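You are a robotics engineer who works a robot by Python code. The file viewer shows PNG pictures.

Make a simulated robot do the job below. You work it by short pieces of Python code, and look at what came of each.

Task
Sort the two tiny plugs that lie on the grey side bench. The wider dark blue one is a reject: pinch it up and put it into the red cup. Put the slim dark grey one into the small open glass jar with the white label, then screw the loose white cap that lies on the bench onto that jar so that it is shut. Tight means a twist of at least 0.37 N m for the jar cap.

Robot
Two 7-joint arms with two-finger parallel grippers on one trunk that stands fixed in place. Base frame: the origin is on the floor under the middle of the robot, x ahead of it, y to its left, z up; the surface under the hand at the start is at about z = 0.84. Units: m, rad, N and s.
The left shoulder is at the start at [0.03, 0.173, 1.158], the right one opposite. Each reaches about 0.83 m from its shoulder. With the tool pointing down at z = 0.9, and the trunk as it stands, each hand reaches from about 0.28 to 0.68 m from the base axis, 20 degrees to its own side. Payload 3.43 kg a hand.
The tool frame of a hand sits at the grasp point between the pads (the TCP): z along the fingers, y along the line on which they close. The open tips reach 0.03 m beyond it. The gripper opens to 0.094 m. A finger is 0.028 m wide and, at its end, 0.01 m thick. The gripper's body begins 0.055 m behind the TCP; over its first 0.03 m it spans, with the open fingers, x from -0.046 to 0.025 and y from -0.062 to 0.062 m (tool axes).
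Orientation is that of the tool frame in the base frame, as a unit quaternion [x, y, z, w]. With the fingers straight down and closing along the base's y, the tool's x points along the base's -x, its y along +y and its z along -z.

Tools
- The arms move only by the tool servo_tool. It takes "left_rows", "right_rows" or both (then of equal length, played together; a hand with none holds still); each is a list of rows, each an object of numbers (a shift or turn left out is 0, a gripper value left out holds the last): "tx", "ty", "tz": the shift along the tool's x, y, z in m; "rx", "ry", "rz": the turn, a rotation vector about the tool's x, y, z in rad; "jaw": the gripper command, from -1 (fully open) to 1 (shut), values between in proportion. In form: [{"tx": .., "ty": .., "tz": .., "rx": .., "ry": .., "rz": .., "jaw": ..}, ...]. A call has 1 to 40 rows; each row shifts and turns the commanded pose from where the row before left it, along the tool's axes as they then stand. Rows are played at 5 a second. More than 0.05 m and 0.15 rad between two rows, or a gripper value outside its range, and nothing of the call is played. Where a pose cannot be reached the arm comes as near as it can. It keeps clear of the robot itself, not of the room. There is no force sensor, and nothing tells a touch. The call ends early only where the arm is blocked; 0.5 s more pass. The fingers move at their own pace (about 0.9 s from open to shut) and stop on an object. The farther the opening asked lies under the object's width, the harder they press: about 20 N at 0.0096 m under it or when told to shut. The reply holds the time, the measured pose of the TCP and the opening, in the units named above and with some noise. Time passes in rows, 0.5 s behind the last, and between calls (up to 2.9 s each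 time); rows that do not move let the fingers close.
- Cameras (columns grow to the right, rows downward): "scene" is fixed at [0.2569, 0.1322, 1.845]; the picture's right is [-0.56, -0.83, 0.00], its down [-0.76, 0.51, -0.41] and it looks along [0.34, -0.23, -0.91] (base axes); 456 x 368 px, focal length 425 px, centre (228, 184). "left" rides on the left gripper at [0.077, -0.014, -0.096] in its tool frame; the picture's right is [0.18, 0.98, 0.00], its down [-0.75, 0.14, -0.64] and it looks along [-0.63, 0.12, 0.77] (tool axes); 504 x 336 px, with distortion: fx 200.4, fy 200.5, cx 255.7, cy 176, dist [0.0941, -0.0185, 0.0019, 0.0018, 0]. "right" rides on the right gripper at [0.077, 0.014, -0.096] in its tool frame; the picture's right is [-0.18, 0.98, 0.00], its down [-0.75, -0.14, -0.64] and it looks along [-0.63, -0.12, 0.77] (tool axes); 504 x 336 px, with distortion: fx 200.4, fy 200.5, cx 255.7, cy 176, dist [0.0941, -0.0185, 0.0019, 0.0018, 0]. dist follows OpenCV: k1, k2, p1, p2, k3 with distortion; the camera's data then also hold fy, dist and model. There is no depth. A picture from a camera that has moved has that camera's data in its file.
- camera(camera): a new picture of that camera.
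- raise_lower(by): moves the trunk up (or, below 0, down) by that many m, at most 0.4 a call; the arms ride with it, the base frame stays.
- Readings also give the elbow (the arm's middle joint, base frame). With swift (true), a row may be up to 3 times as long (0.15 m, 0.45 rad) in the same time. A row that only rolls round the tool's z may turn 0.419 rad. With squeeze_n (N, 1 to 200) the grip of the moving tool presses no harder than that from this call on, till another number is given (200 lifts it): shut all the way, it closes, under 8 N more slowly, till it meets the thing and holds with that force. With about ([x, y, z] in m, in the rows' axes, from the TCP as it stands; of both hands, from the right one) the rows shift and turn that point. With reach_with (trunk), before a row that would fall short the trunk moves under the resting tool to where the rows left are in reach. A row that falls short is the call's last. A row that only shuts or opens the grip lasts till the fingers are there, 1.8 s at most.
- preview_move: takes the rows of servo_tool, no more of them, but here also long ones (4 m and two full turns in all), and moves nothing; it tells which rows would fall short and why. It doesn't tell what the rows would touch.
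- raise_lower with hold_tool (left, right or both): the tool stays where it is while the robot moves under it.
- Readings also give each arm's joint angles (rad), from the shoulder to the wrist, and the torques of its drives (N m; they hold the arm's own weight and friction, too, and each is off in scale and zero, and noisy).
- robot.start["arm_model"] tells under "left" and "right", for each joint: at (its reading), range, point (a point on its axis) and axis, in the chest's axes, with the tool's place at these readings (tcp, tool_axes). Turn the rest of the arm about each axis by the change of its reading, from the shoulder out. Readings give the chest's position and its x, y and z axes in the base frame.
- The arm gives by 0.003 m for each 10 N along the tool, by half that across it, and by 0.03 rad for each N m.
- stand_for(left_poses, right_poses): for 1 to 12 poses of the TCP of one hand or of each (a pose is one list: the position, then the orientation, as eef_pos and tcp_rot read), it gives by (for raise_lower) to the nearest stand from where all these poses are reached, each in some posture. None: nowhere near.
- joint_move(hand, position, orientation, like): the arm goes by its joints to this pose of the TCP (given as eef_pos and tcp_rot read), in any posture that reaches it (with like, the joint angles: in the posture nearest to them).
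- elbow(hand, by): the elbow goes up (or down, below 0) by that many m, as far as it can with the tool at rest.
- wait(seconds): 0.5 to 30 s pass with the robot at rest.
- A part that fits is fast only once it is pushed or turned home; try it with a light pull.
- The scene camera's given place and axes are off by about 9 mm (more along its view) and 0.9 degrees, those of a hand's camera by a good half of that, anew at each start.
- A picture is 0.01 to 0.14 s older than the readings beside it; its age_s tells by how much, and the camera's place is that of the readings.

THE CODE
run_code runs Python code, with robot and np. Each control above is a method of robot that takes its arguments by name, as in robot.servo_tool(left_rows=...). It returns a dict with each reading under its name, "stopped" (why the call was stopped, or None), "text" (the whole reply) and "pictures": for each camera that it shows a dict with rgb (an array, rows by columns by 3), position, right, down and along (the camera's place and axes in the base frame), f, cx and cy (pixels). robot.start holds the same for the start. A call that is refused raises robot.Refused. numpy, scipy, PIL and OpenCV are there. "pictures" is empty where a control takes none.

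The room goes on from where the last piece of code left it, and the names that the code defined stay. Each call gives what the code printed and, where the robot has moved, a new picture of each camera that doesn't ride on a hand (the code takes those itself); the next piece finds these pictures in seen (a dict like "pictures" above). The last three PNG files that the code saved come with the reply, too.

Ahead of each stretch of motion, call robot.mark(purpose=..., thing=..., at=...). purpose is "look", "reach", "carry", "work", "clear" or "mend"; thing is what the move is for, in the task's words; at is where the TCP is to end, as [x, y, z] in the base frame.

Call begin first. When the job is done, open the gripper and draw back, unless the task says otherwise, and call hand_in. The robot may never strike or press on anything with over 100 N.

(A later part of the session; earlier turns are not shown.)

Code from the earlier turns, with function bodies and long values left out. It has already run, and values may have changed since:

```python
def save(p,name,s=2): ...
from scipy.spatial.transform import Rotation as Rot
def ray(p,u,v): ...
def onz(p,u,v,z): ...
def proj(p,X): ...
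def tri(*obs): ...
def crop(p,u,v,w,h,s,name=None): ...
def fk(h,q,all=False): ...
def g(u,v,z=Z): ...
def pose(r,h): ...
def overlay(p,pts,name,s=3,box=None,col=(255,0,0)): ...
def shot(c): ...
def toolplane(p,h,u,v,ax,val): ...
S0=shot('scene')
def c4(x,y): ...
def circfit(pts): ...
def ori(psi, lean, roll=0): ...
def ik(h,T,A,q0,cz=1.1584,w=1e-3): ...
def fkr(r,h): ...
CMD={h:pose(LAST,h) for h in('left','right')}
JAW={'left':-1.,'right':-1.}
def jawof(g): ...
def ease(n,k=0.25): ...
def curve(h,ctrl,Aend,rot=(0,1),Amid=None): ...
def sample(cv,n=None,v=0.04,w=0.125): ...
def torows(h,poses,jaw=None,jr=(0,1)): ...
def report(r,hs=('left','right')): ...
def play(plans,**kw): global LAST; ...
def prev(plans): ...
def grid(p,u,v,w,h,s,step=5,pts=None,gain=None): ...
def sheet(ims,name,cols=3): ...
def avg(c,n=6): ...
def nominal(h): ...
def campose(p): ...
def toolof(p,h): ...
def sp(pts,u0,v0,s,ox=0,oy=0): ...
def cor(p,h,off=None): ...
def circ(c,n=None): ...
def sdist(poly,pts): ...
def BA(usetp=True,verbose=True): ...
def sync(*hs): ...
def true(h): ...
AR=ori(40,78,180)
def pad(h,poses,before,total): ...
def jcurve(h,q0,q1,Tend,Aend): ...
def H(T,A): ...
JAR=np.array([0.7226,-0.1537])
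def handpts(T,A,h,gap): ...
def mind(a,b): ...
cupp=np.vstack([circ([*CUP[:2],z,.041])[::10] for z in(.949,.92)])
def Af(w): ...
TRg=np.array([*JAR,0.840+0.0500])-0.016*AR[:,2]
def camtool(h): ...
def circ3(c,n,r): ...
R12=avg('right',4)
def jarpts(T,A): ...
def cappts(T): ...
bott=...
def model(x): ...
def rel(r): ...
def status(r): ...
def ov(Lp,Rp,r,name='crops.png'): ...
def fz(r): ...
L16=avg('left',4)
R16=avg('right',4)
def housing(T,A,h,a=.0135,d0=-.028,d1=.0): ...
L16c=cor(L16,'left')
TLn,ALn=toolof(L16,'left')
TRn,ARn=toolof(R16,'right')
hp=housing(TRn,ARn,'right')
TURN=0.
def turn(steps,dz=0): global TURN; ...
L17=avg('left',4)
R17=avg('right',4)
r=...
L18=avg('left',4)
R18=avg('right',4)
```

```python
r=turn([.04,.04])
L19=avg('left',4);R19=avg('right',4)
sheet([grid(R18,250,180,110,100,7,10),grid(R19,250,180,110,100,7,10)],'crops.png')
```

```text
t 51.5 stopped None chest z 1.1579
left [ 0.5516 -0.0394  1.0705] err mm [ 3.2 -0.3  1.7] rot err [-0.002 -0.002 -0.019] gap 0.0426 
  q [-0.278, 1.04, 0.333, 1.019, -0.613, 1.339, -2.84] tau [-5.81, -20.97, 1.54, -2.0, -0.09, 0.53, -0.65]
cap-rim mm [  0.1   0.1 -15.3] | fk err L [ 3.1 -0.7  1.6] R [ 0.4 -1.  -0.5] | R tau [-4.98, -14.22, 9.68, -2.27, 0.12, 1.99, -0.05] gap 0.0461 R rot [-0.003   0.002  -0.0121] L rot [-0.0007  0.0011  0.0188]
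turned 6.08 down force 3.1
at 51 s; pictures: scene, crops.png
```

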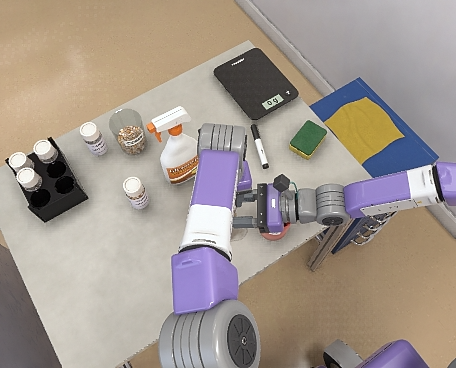

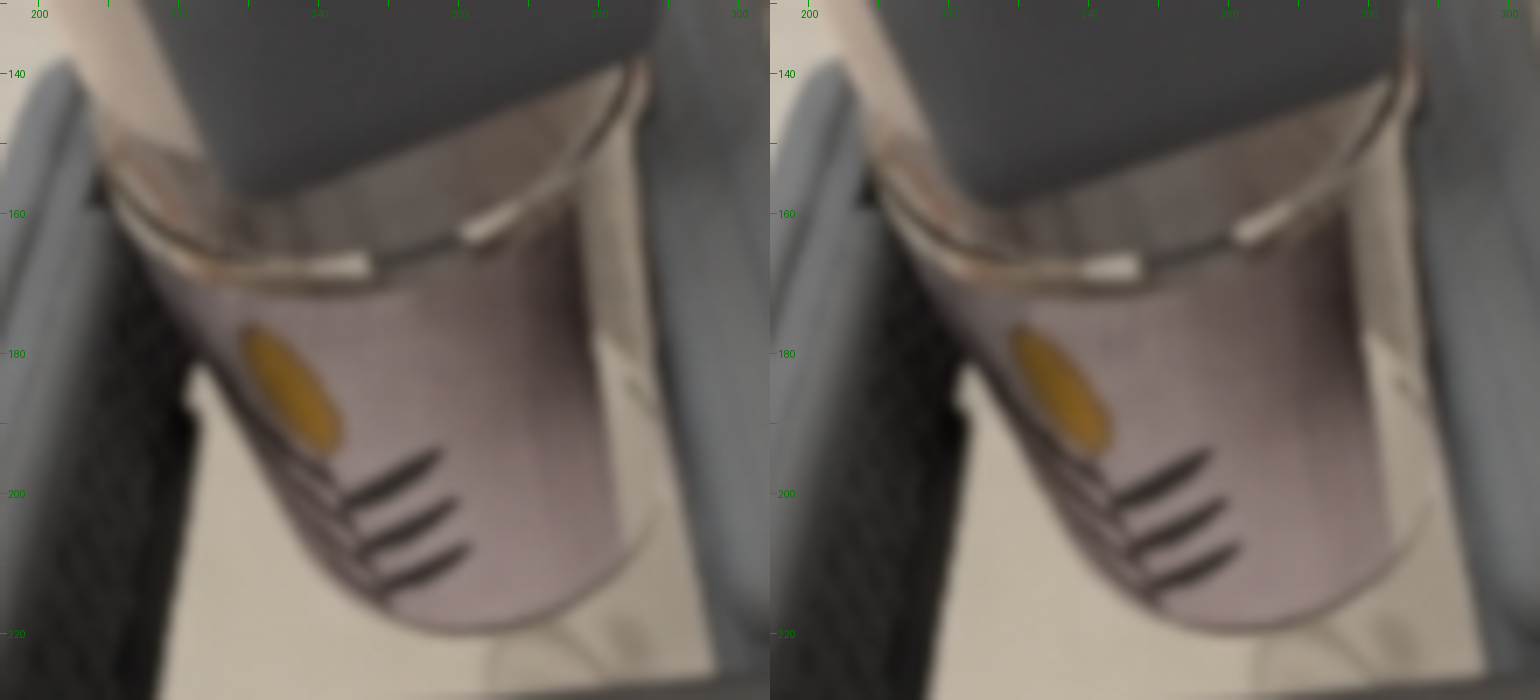

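```python
T0,A0=CMD['left'];ps=[(T0+[0,0,.003],A0),(T0+[0,0,.006],A0)]
robot.mark(purpose='work',thing='white cap, light pull',at=[float(x) for x in ps[-1][0]])
r=play({'left':(ps,torows('left',ps))});status(r);print('down force',fz(r))
overlay(cor(L17,'left'),circ([*JAR,.84,.03])[::10],'left.png',2)
```

```text
t 52.4 stopped None chest z 1.1579
left [ 0.551  -0.0404  1.0728] err mm [ 2.6 -1.3 -2. ] rot err [ 0.     0.002 -0.017] gap 0.0426 
  q [-0.281, 1.035, 0.333, 1.018, -0.614, 1.346, -2.843] tau [-6.55, -26.74, 2.65, -2.85, -0.01, 0.47, -0.7]
cap-rim mm [  0.   -0.4 -14.9] | fk err L [ 2.6 -0.5 -1. ] R [ 0.3 -0.1  2.3] | R tau [-4.08, -12.84, 6.56, -1.89, 0.33, 0.5, 0.06] gap 0.0461 R rot [ 0.0005 -0.004  -0.0099] L rot [ 0.0028 -0.0004  0.015 ]
down force -3.6681851812898327
at 52 s; pictures: scene, left.png
```

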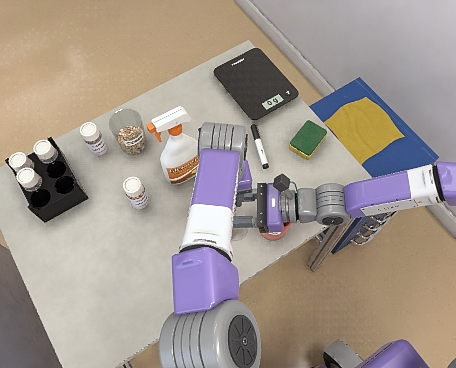

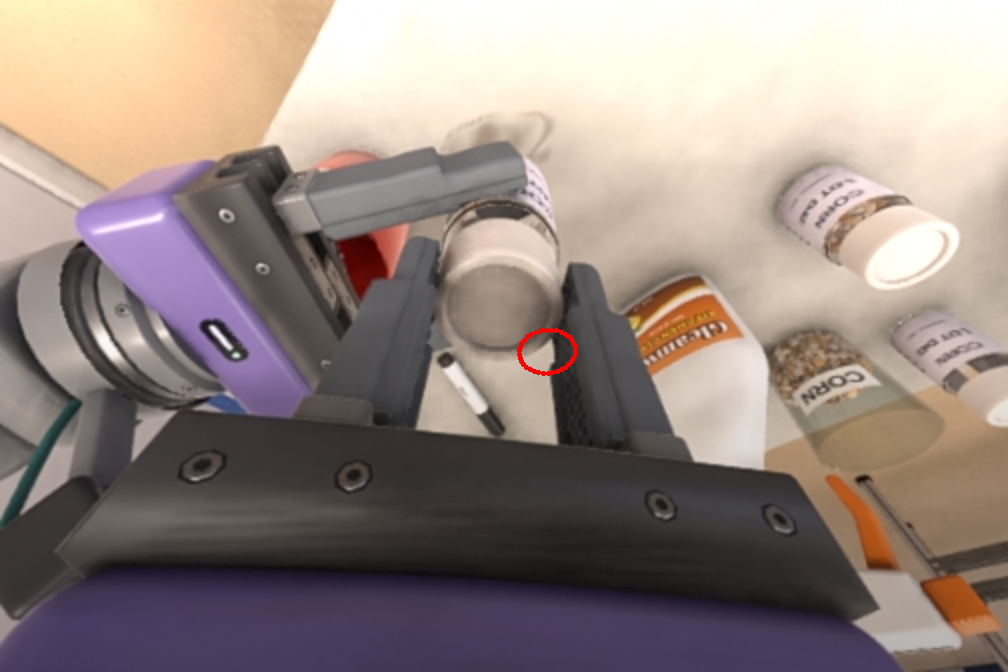

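```python
T0,A0=CMD['left'];TLe=np.array([0.49,0.14,1.17])
ps=sample(curve('left',[T0+[0,0,0.10],[0.52,0.04,1.17],TLe],A0@Rot.from_rotvec([0,0,-0.8]).as_matrix(),rot=(0.15,1)),v=0.04)
JAW['left']=jawof(0.066)
rows=[{'jaw':jawof(0.066)}]+torows('left',ps,-1.0,(0.3,0.5));pl={'left':(ps,rows)}
q=prev(pl)
if 'every row' in q['text']:
    robot.mark(purpose='clear',thing='white cap',at=[float(x) for x in TLe])
    r=play(pl)
    S20=avg('scene',4);R20=avg('right',4);L20=avg('left',3);save(S20,'scene.png',3);save(R20,'right.png');save(L20,'left.png')
```

```text
every row is in reach
t 55.4 stopped None chest z 1.1574
left [0.4921 0.1391 1.172 ] err mm [ 2.1 -0.9  2. ] rot err [ 0.008 -0.009  0.002] gap 0.0942 
  q [-0.11, 0.506, 0.173, 1.436, -0.435, 1.339, -2.354] tau [-5.27, -18.04, 1.75, -3.39, 0.04, -0.08, -0.07]
at 55 s; pictures: scene, scene.png, right.png, left.png
```

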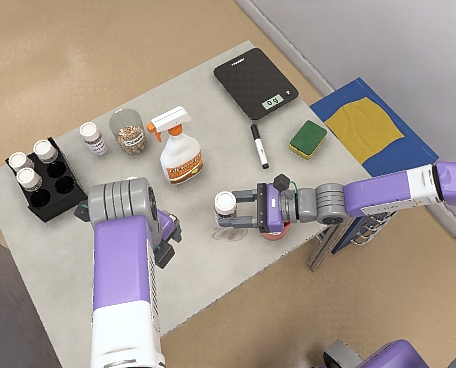

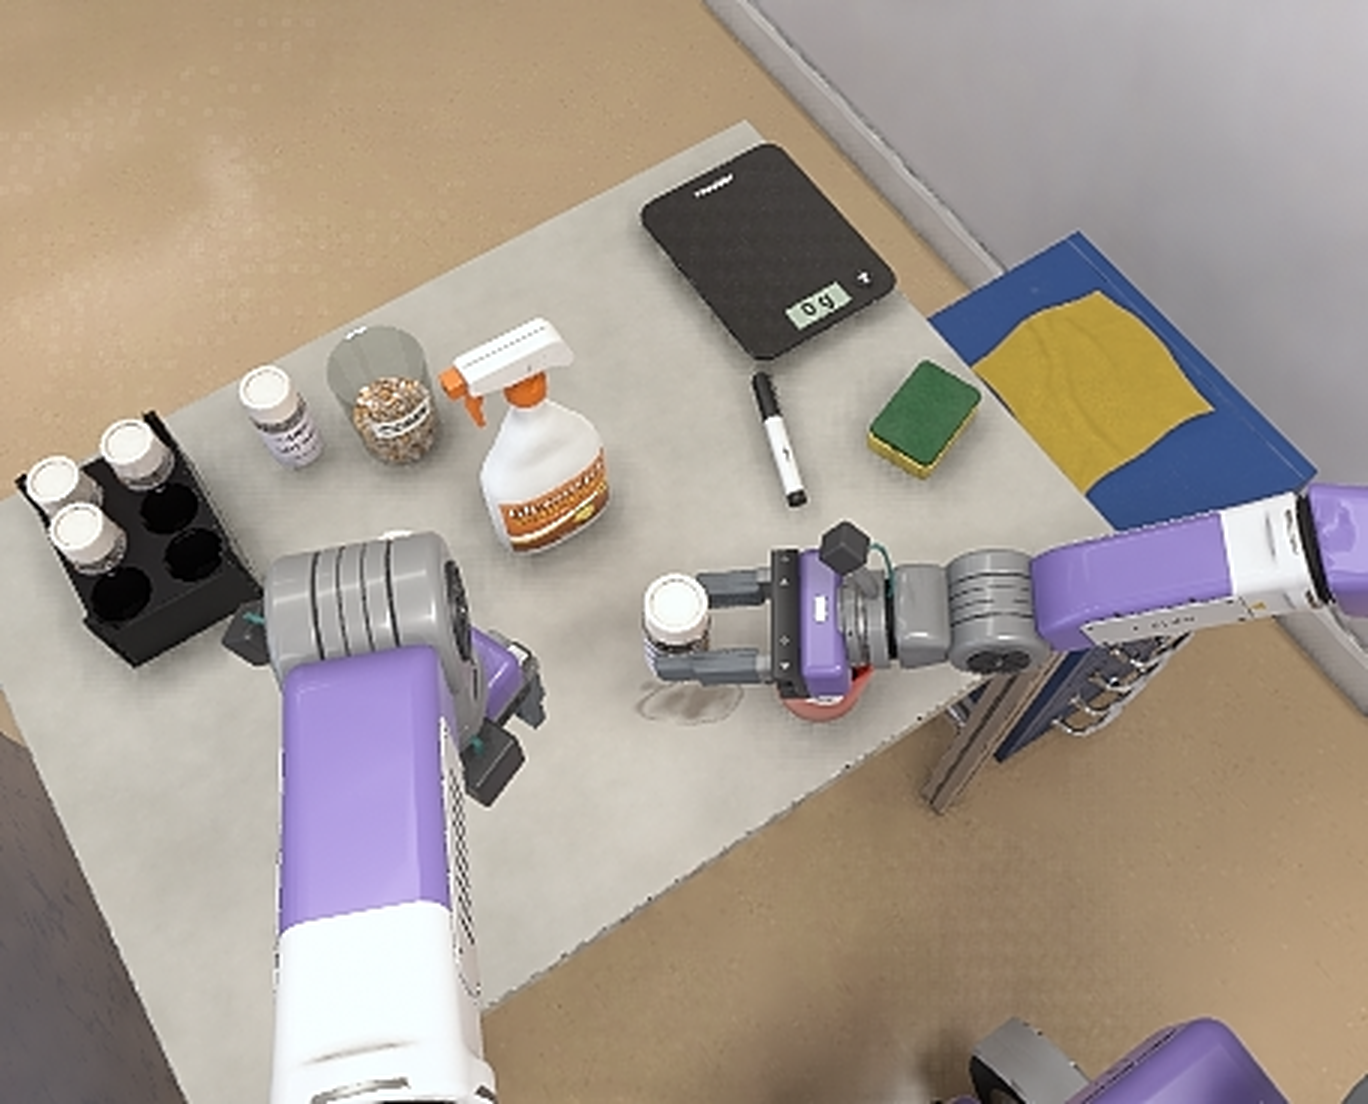

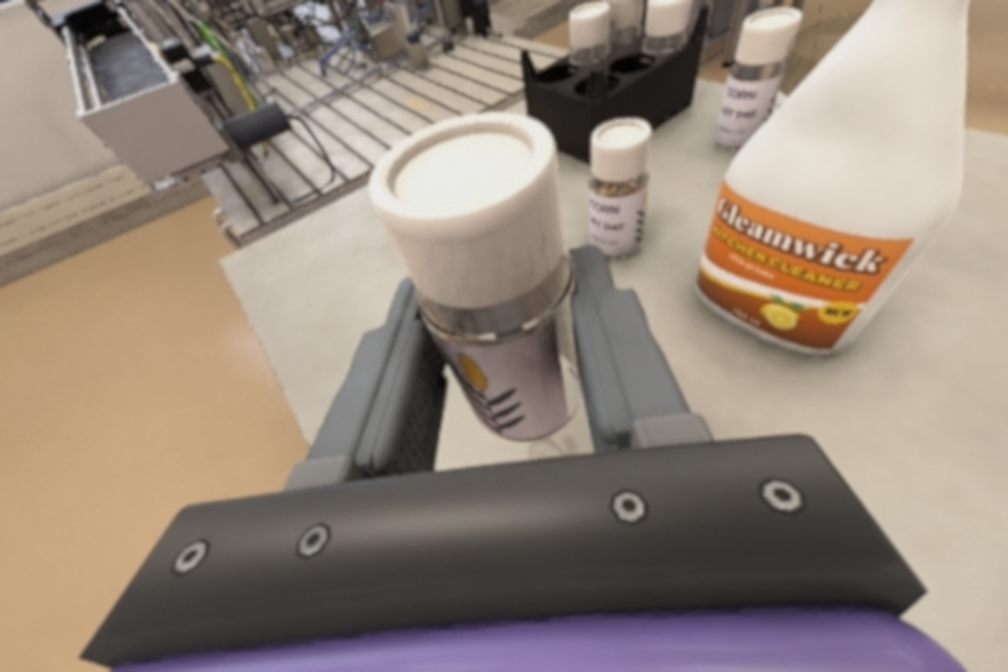

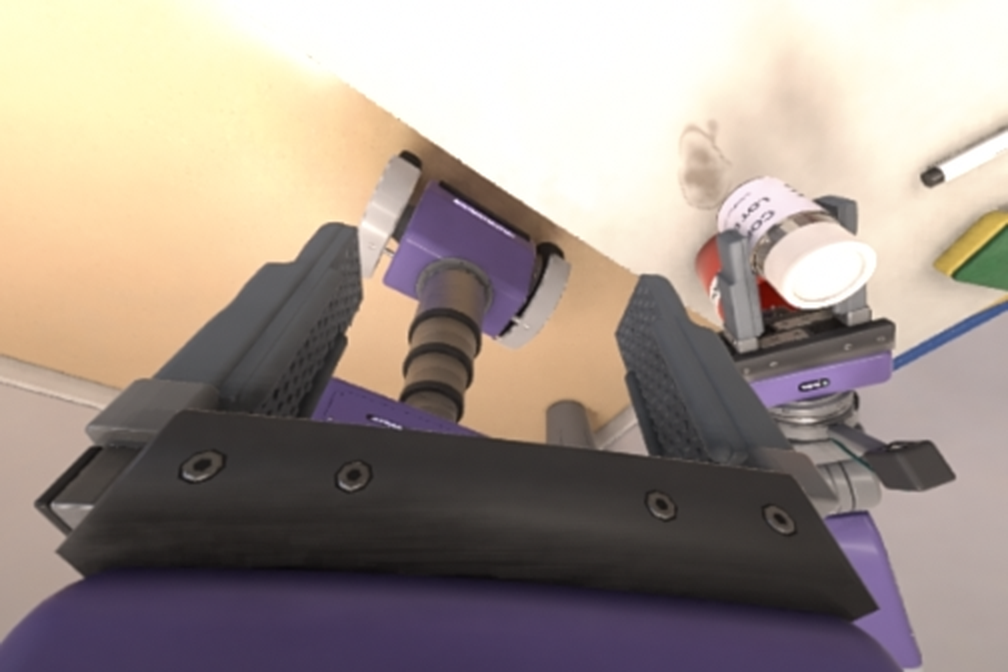

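```python
T0,A0=CMD['right'];Te=TRg+[0,0,-0.0003]
ps=sample(curve('right',[[0.64,-0.125,T0[2]+0.008],Te+[0,0,0.10],Te+[0,0,0.004]],AR,rot=(0.05,0.8)),v=0.03)+[(Te+[0,0,0.0015],AR),(Te,AR)]
print(min(mind(np.vstack([handpts(t,a,'right',.046),jarpts(t,a)]),cupp) for t,a in ps),min(mind(np.vstack([handpts(t,a,'right',.046),jarpts(t,a)]),bott) for t,a in ps))
pl={'right':(ps,torows('right',ps))};q=prev(pl)
if 'every row' in q['text']:
    robot.mark(purpose='carry',thing='shut glass jar, back to its place',at=[float(x) for x in Te])
    r=play(pl);print(fkr(r,'right')[0],fkr(R12['r'],'right')[0])
    R21=avg('right',3);sheet([grid(R12,250,150,300,200,3,10),grid(R21,250,150,300,200,3,10)],'crops.png')
```

```text
0.02623259391726426 0.036634983008380625
every row is in reach
t 58.5 stopped None chest z 1.1574
right [ 0.7104 -0.1659  0.8941] err mm [-0.2 -2.1  1.1] rot err [ 0.001 -0.001 -0.002] gap 0.046 
  q [0.553, 1.456, 0.469, 0.948, 1.213, 0.614, 0.635] tau [-7.16, -18.24, 5.96, -3.36, 0.61, 1.07, 0.03]
[ 0.70990063 -0.1637455   0.89231017] [ 0.71021413 -0.16391013  0.89313622]
at 59 s; pictures: scene, crops.png
```

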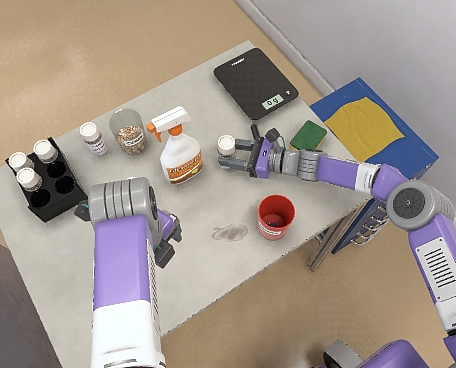

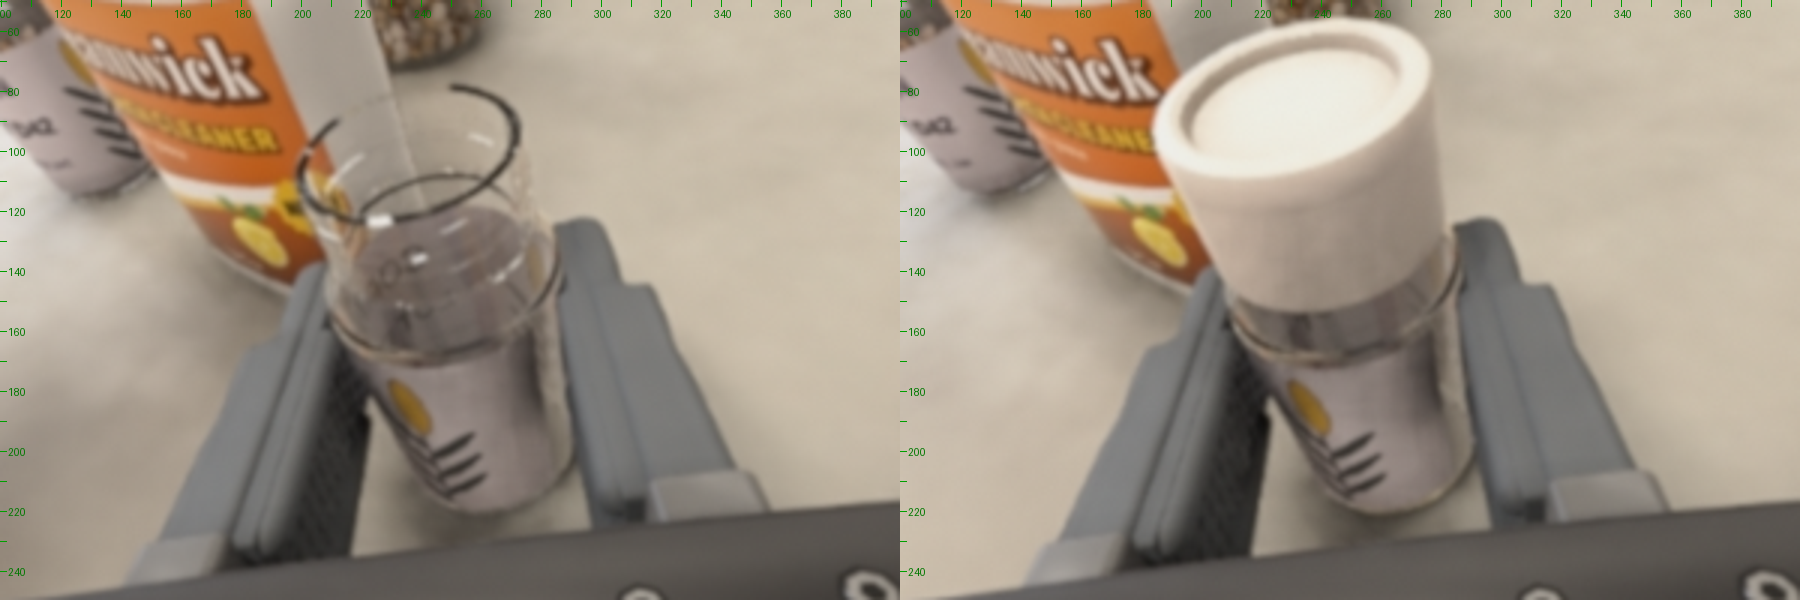

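```python
T0,A0=CMD['right'];ps=[(T0+[0,0,-0.001],A0)]*2
r=play({'right':(ps,torows('right',ps))})
T0,A0=CMD['right'];TRe=np.array([0.60,-0.255,1.02])
ps=sample(curve('right',[T0-0.09*A0[:,2]+[0,0,0.004],TRe+[0.01,0.008,-0.06],TRe],A0),v=0.03)
JAW['right']=jawof(0.08)
rows=[{'jaw':jawof(0.08)}]+torows('right',ps,-1.0,(0.4,0.55));pl={'right':(ps,rows)}
print(min(mind(handpts(t,a,'right',.094),cupp) for t,a in ps))
q=prev(pl)
if 'every row' in q['text']:
    robot.mark(purpose='clear',thing='shut glass jar',at=[float(x) for x in TRe])
    r=play(pl)
    S22=avg('scene',4);R22=avg('right',4);save(S22,'scene.png',3);save(R22,'right.png')
    sheet([grid(S22,275,217,50,50,12),grid(S22,226,150,50,50,12),grid(S0,226,150,50,50,12)],'crops.png')
```

```text
t 59.0 stopped None chest z 1.1574
right [ 0.7103 -0.166   0.8925] err mm [-0.3 -2.2  0.5] rot err [-0.    -0.002 -0.   ] gap 0.046 
  q [0.552, 1.459, 0.468, 0.942, 1.211, 0.616, 0.639] tau [-7.06, -17.55, 5.86, -2.15, 0.51, 0.84, 0.04]
0.04338705442541414
every row is in reach
t 62.1 stopped None chest z 1.1574
right [ 0.5999 -0.2552  1.0203] err mm [-0.1 -0.2  0.3] rot err [-0.002  0.001  0.   ] gap 0.0941 
  q [0.911, 0.925, 0.59, 1.635, 1.3, 0.62, 0.511] tau [-5.87, -15.41, 6.59, -2.84, 0.37, 1.01, 0.09]
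at 62 s; pictures: scene, scene.png, right.png, crops.png
```

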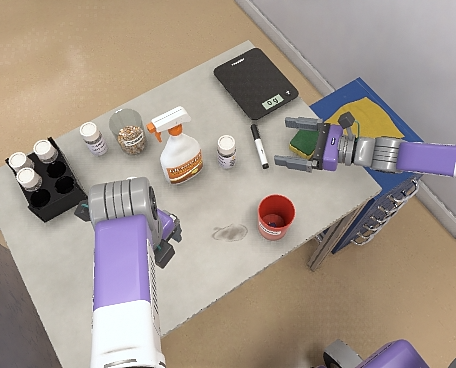

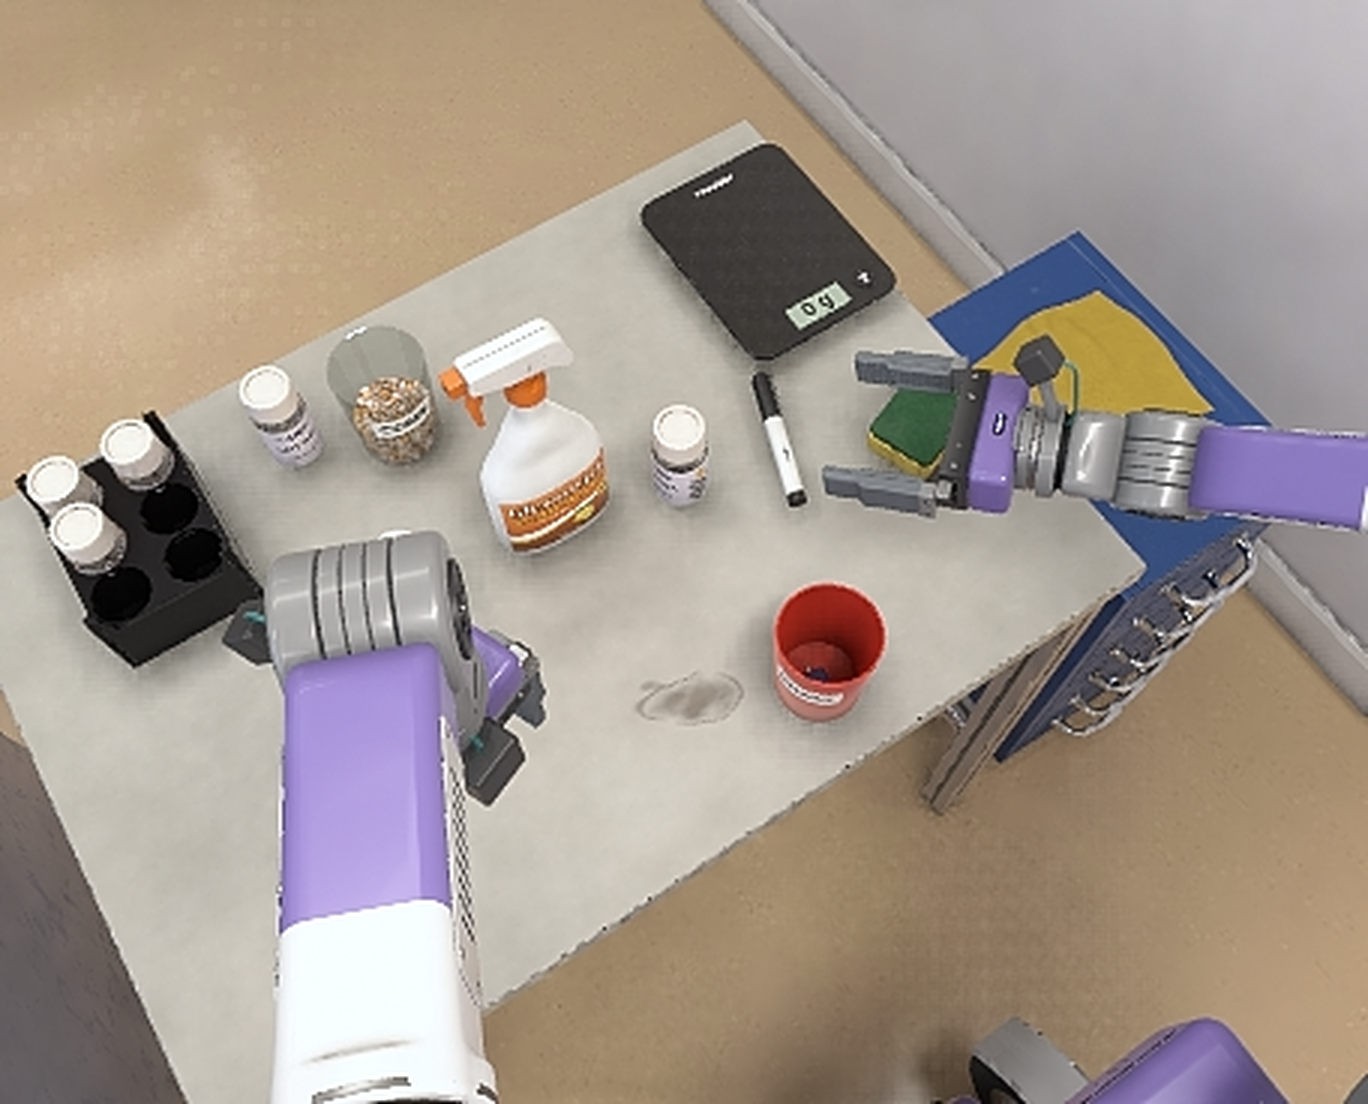

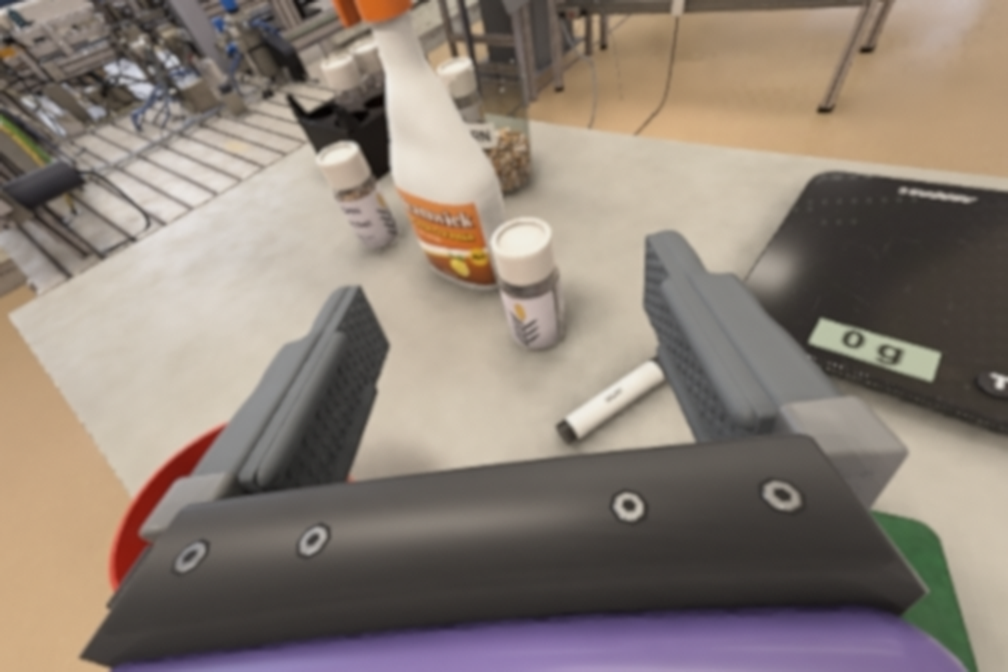

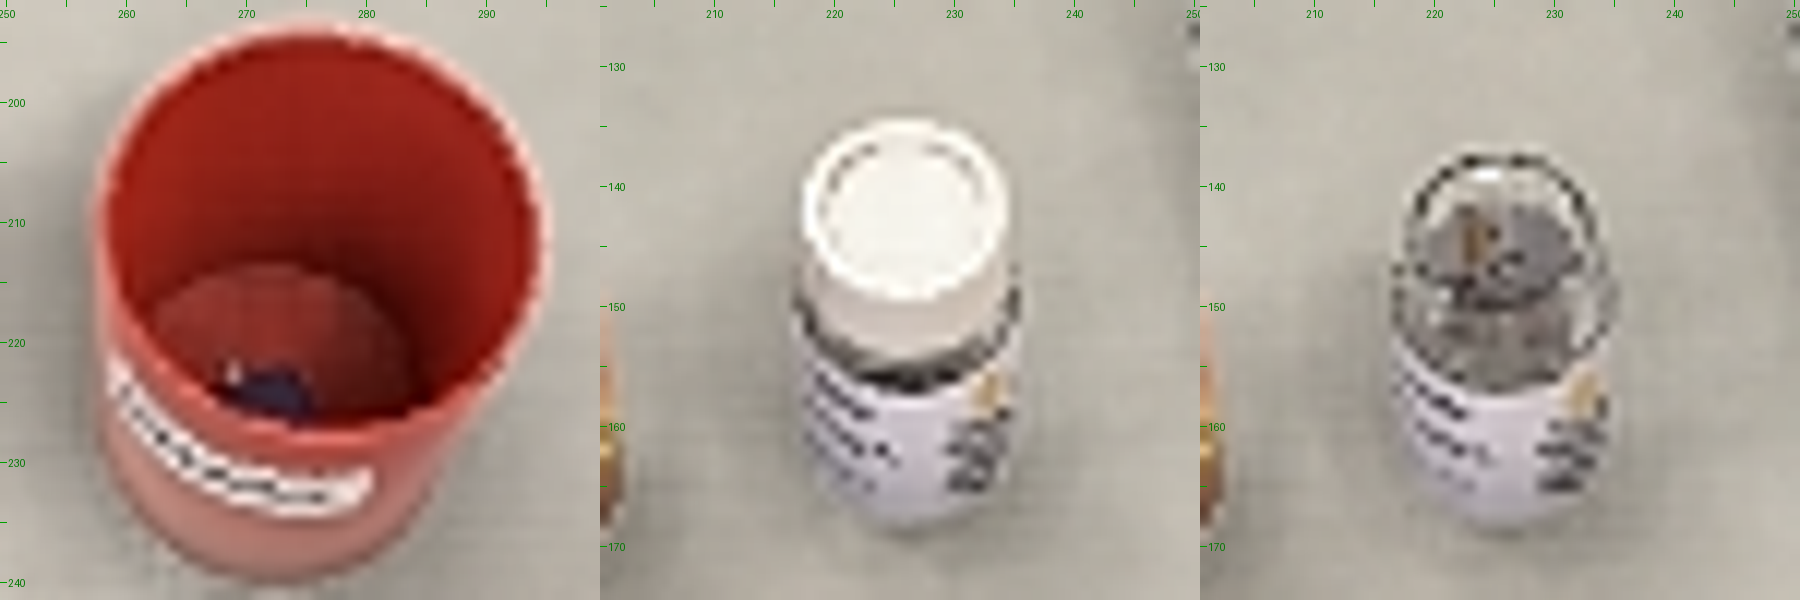

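Request:
hand_in()

```text
Handed in.
```

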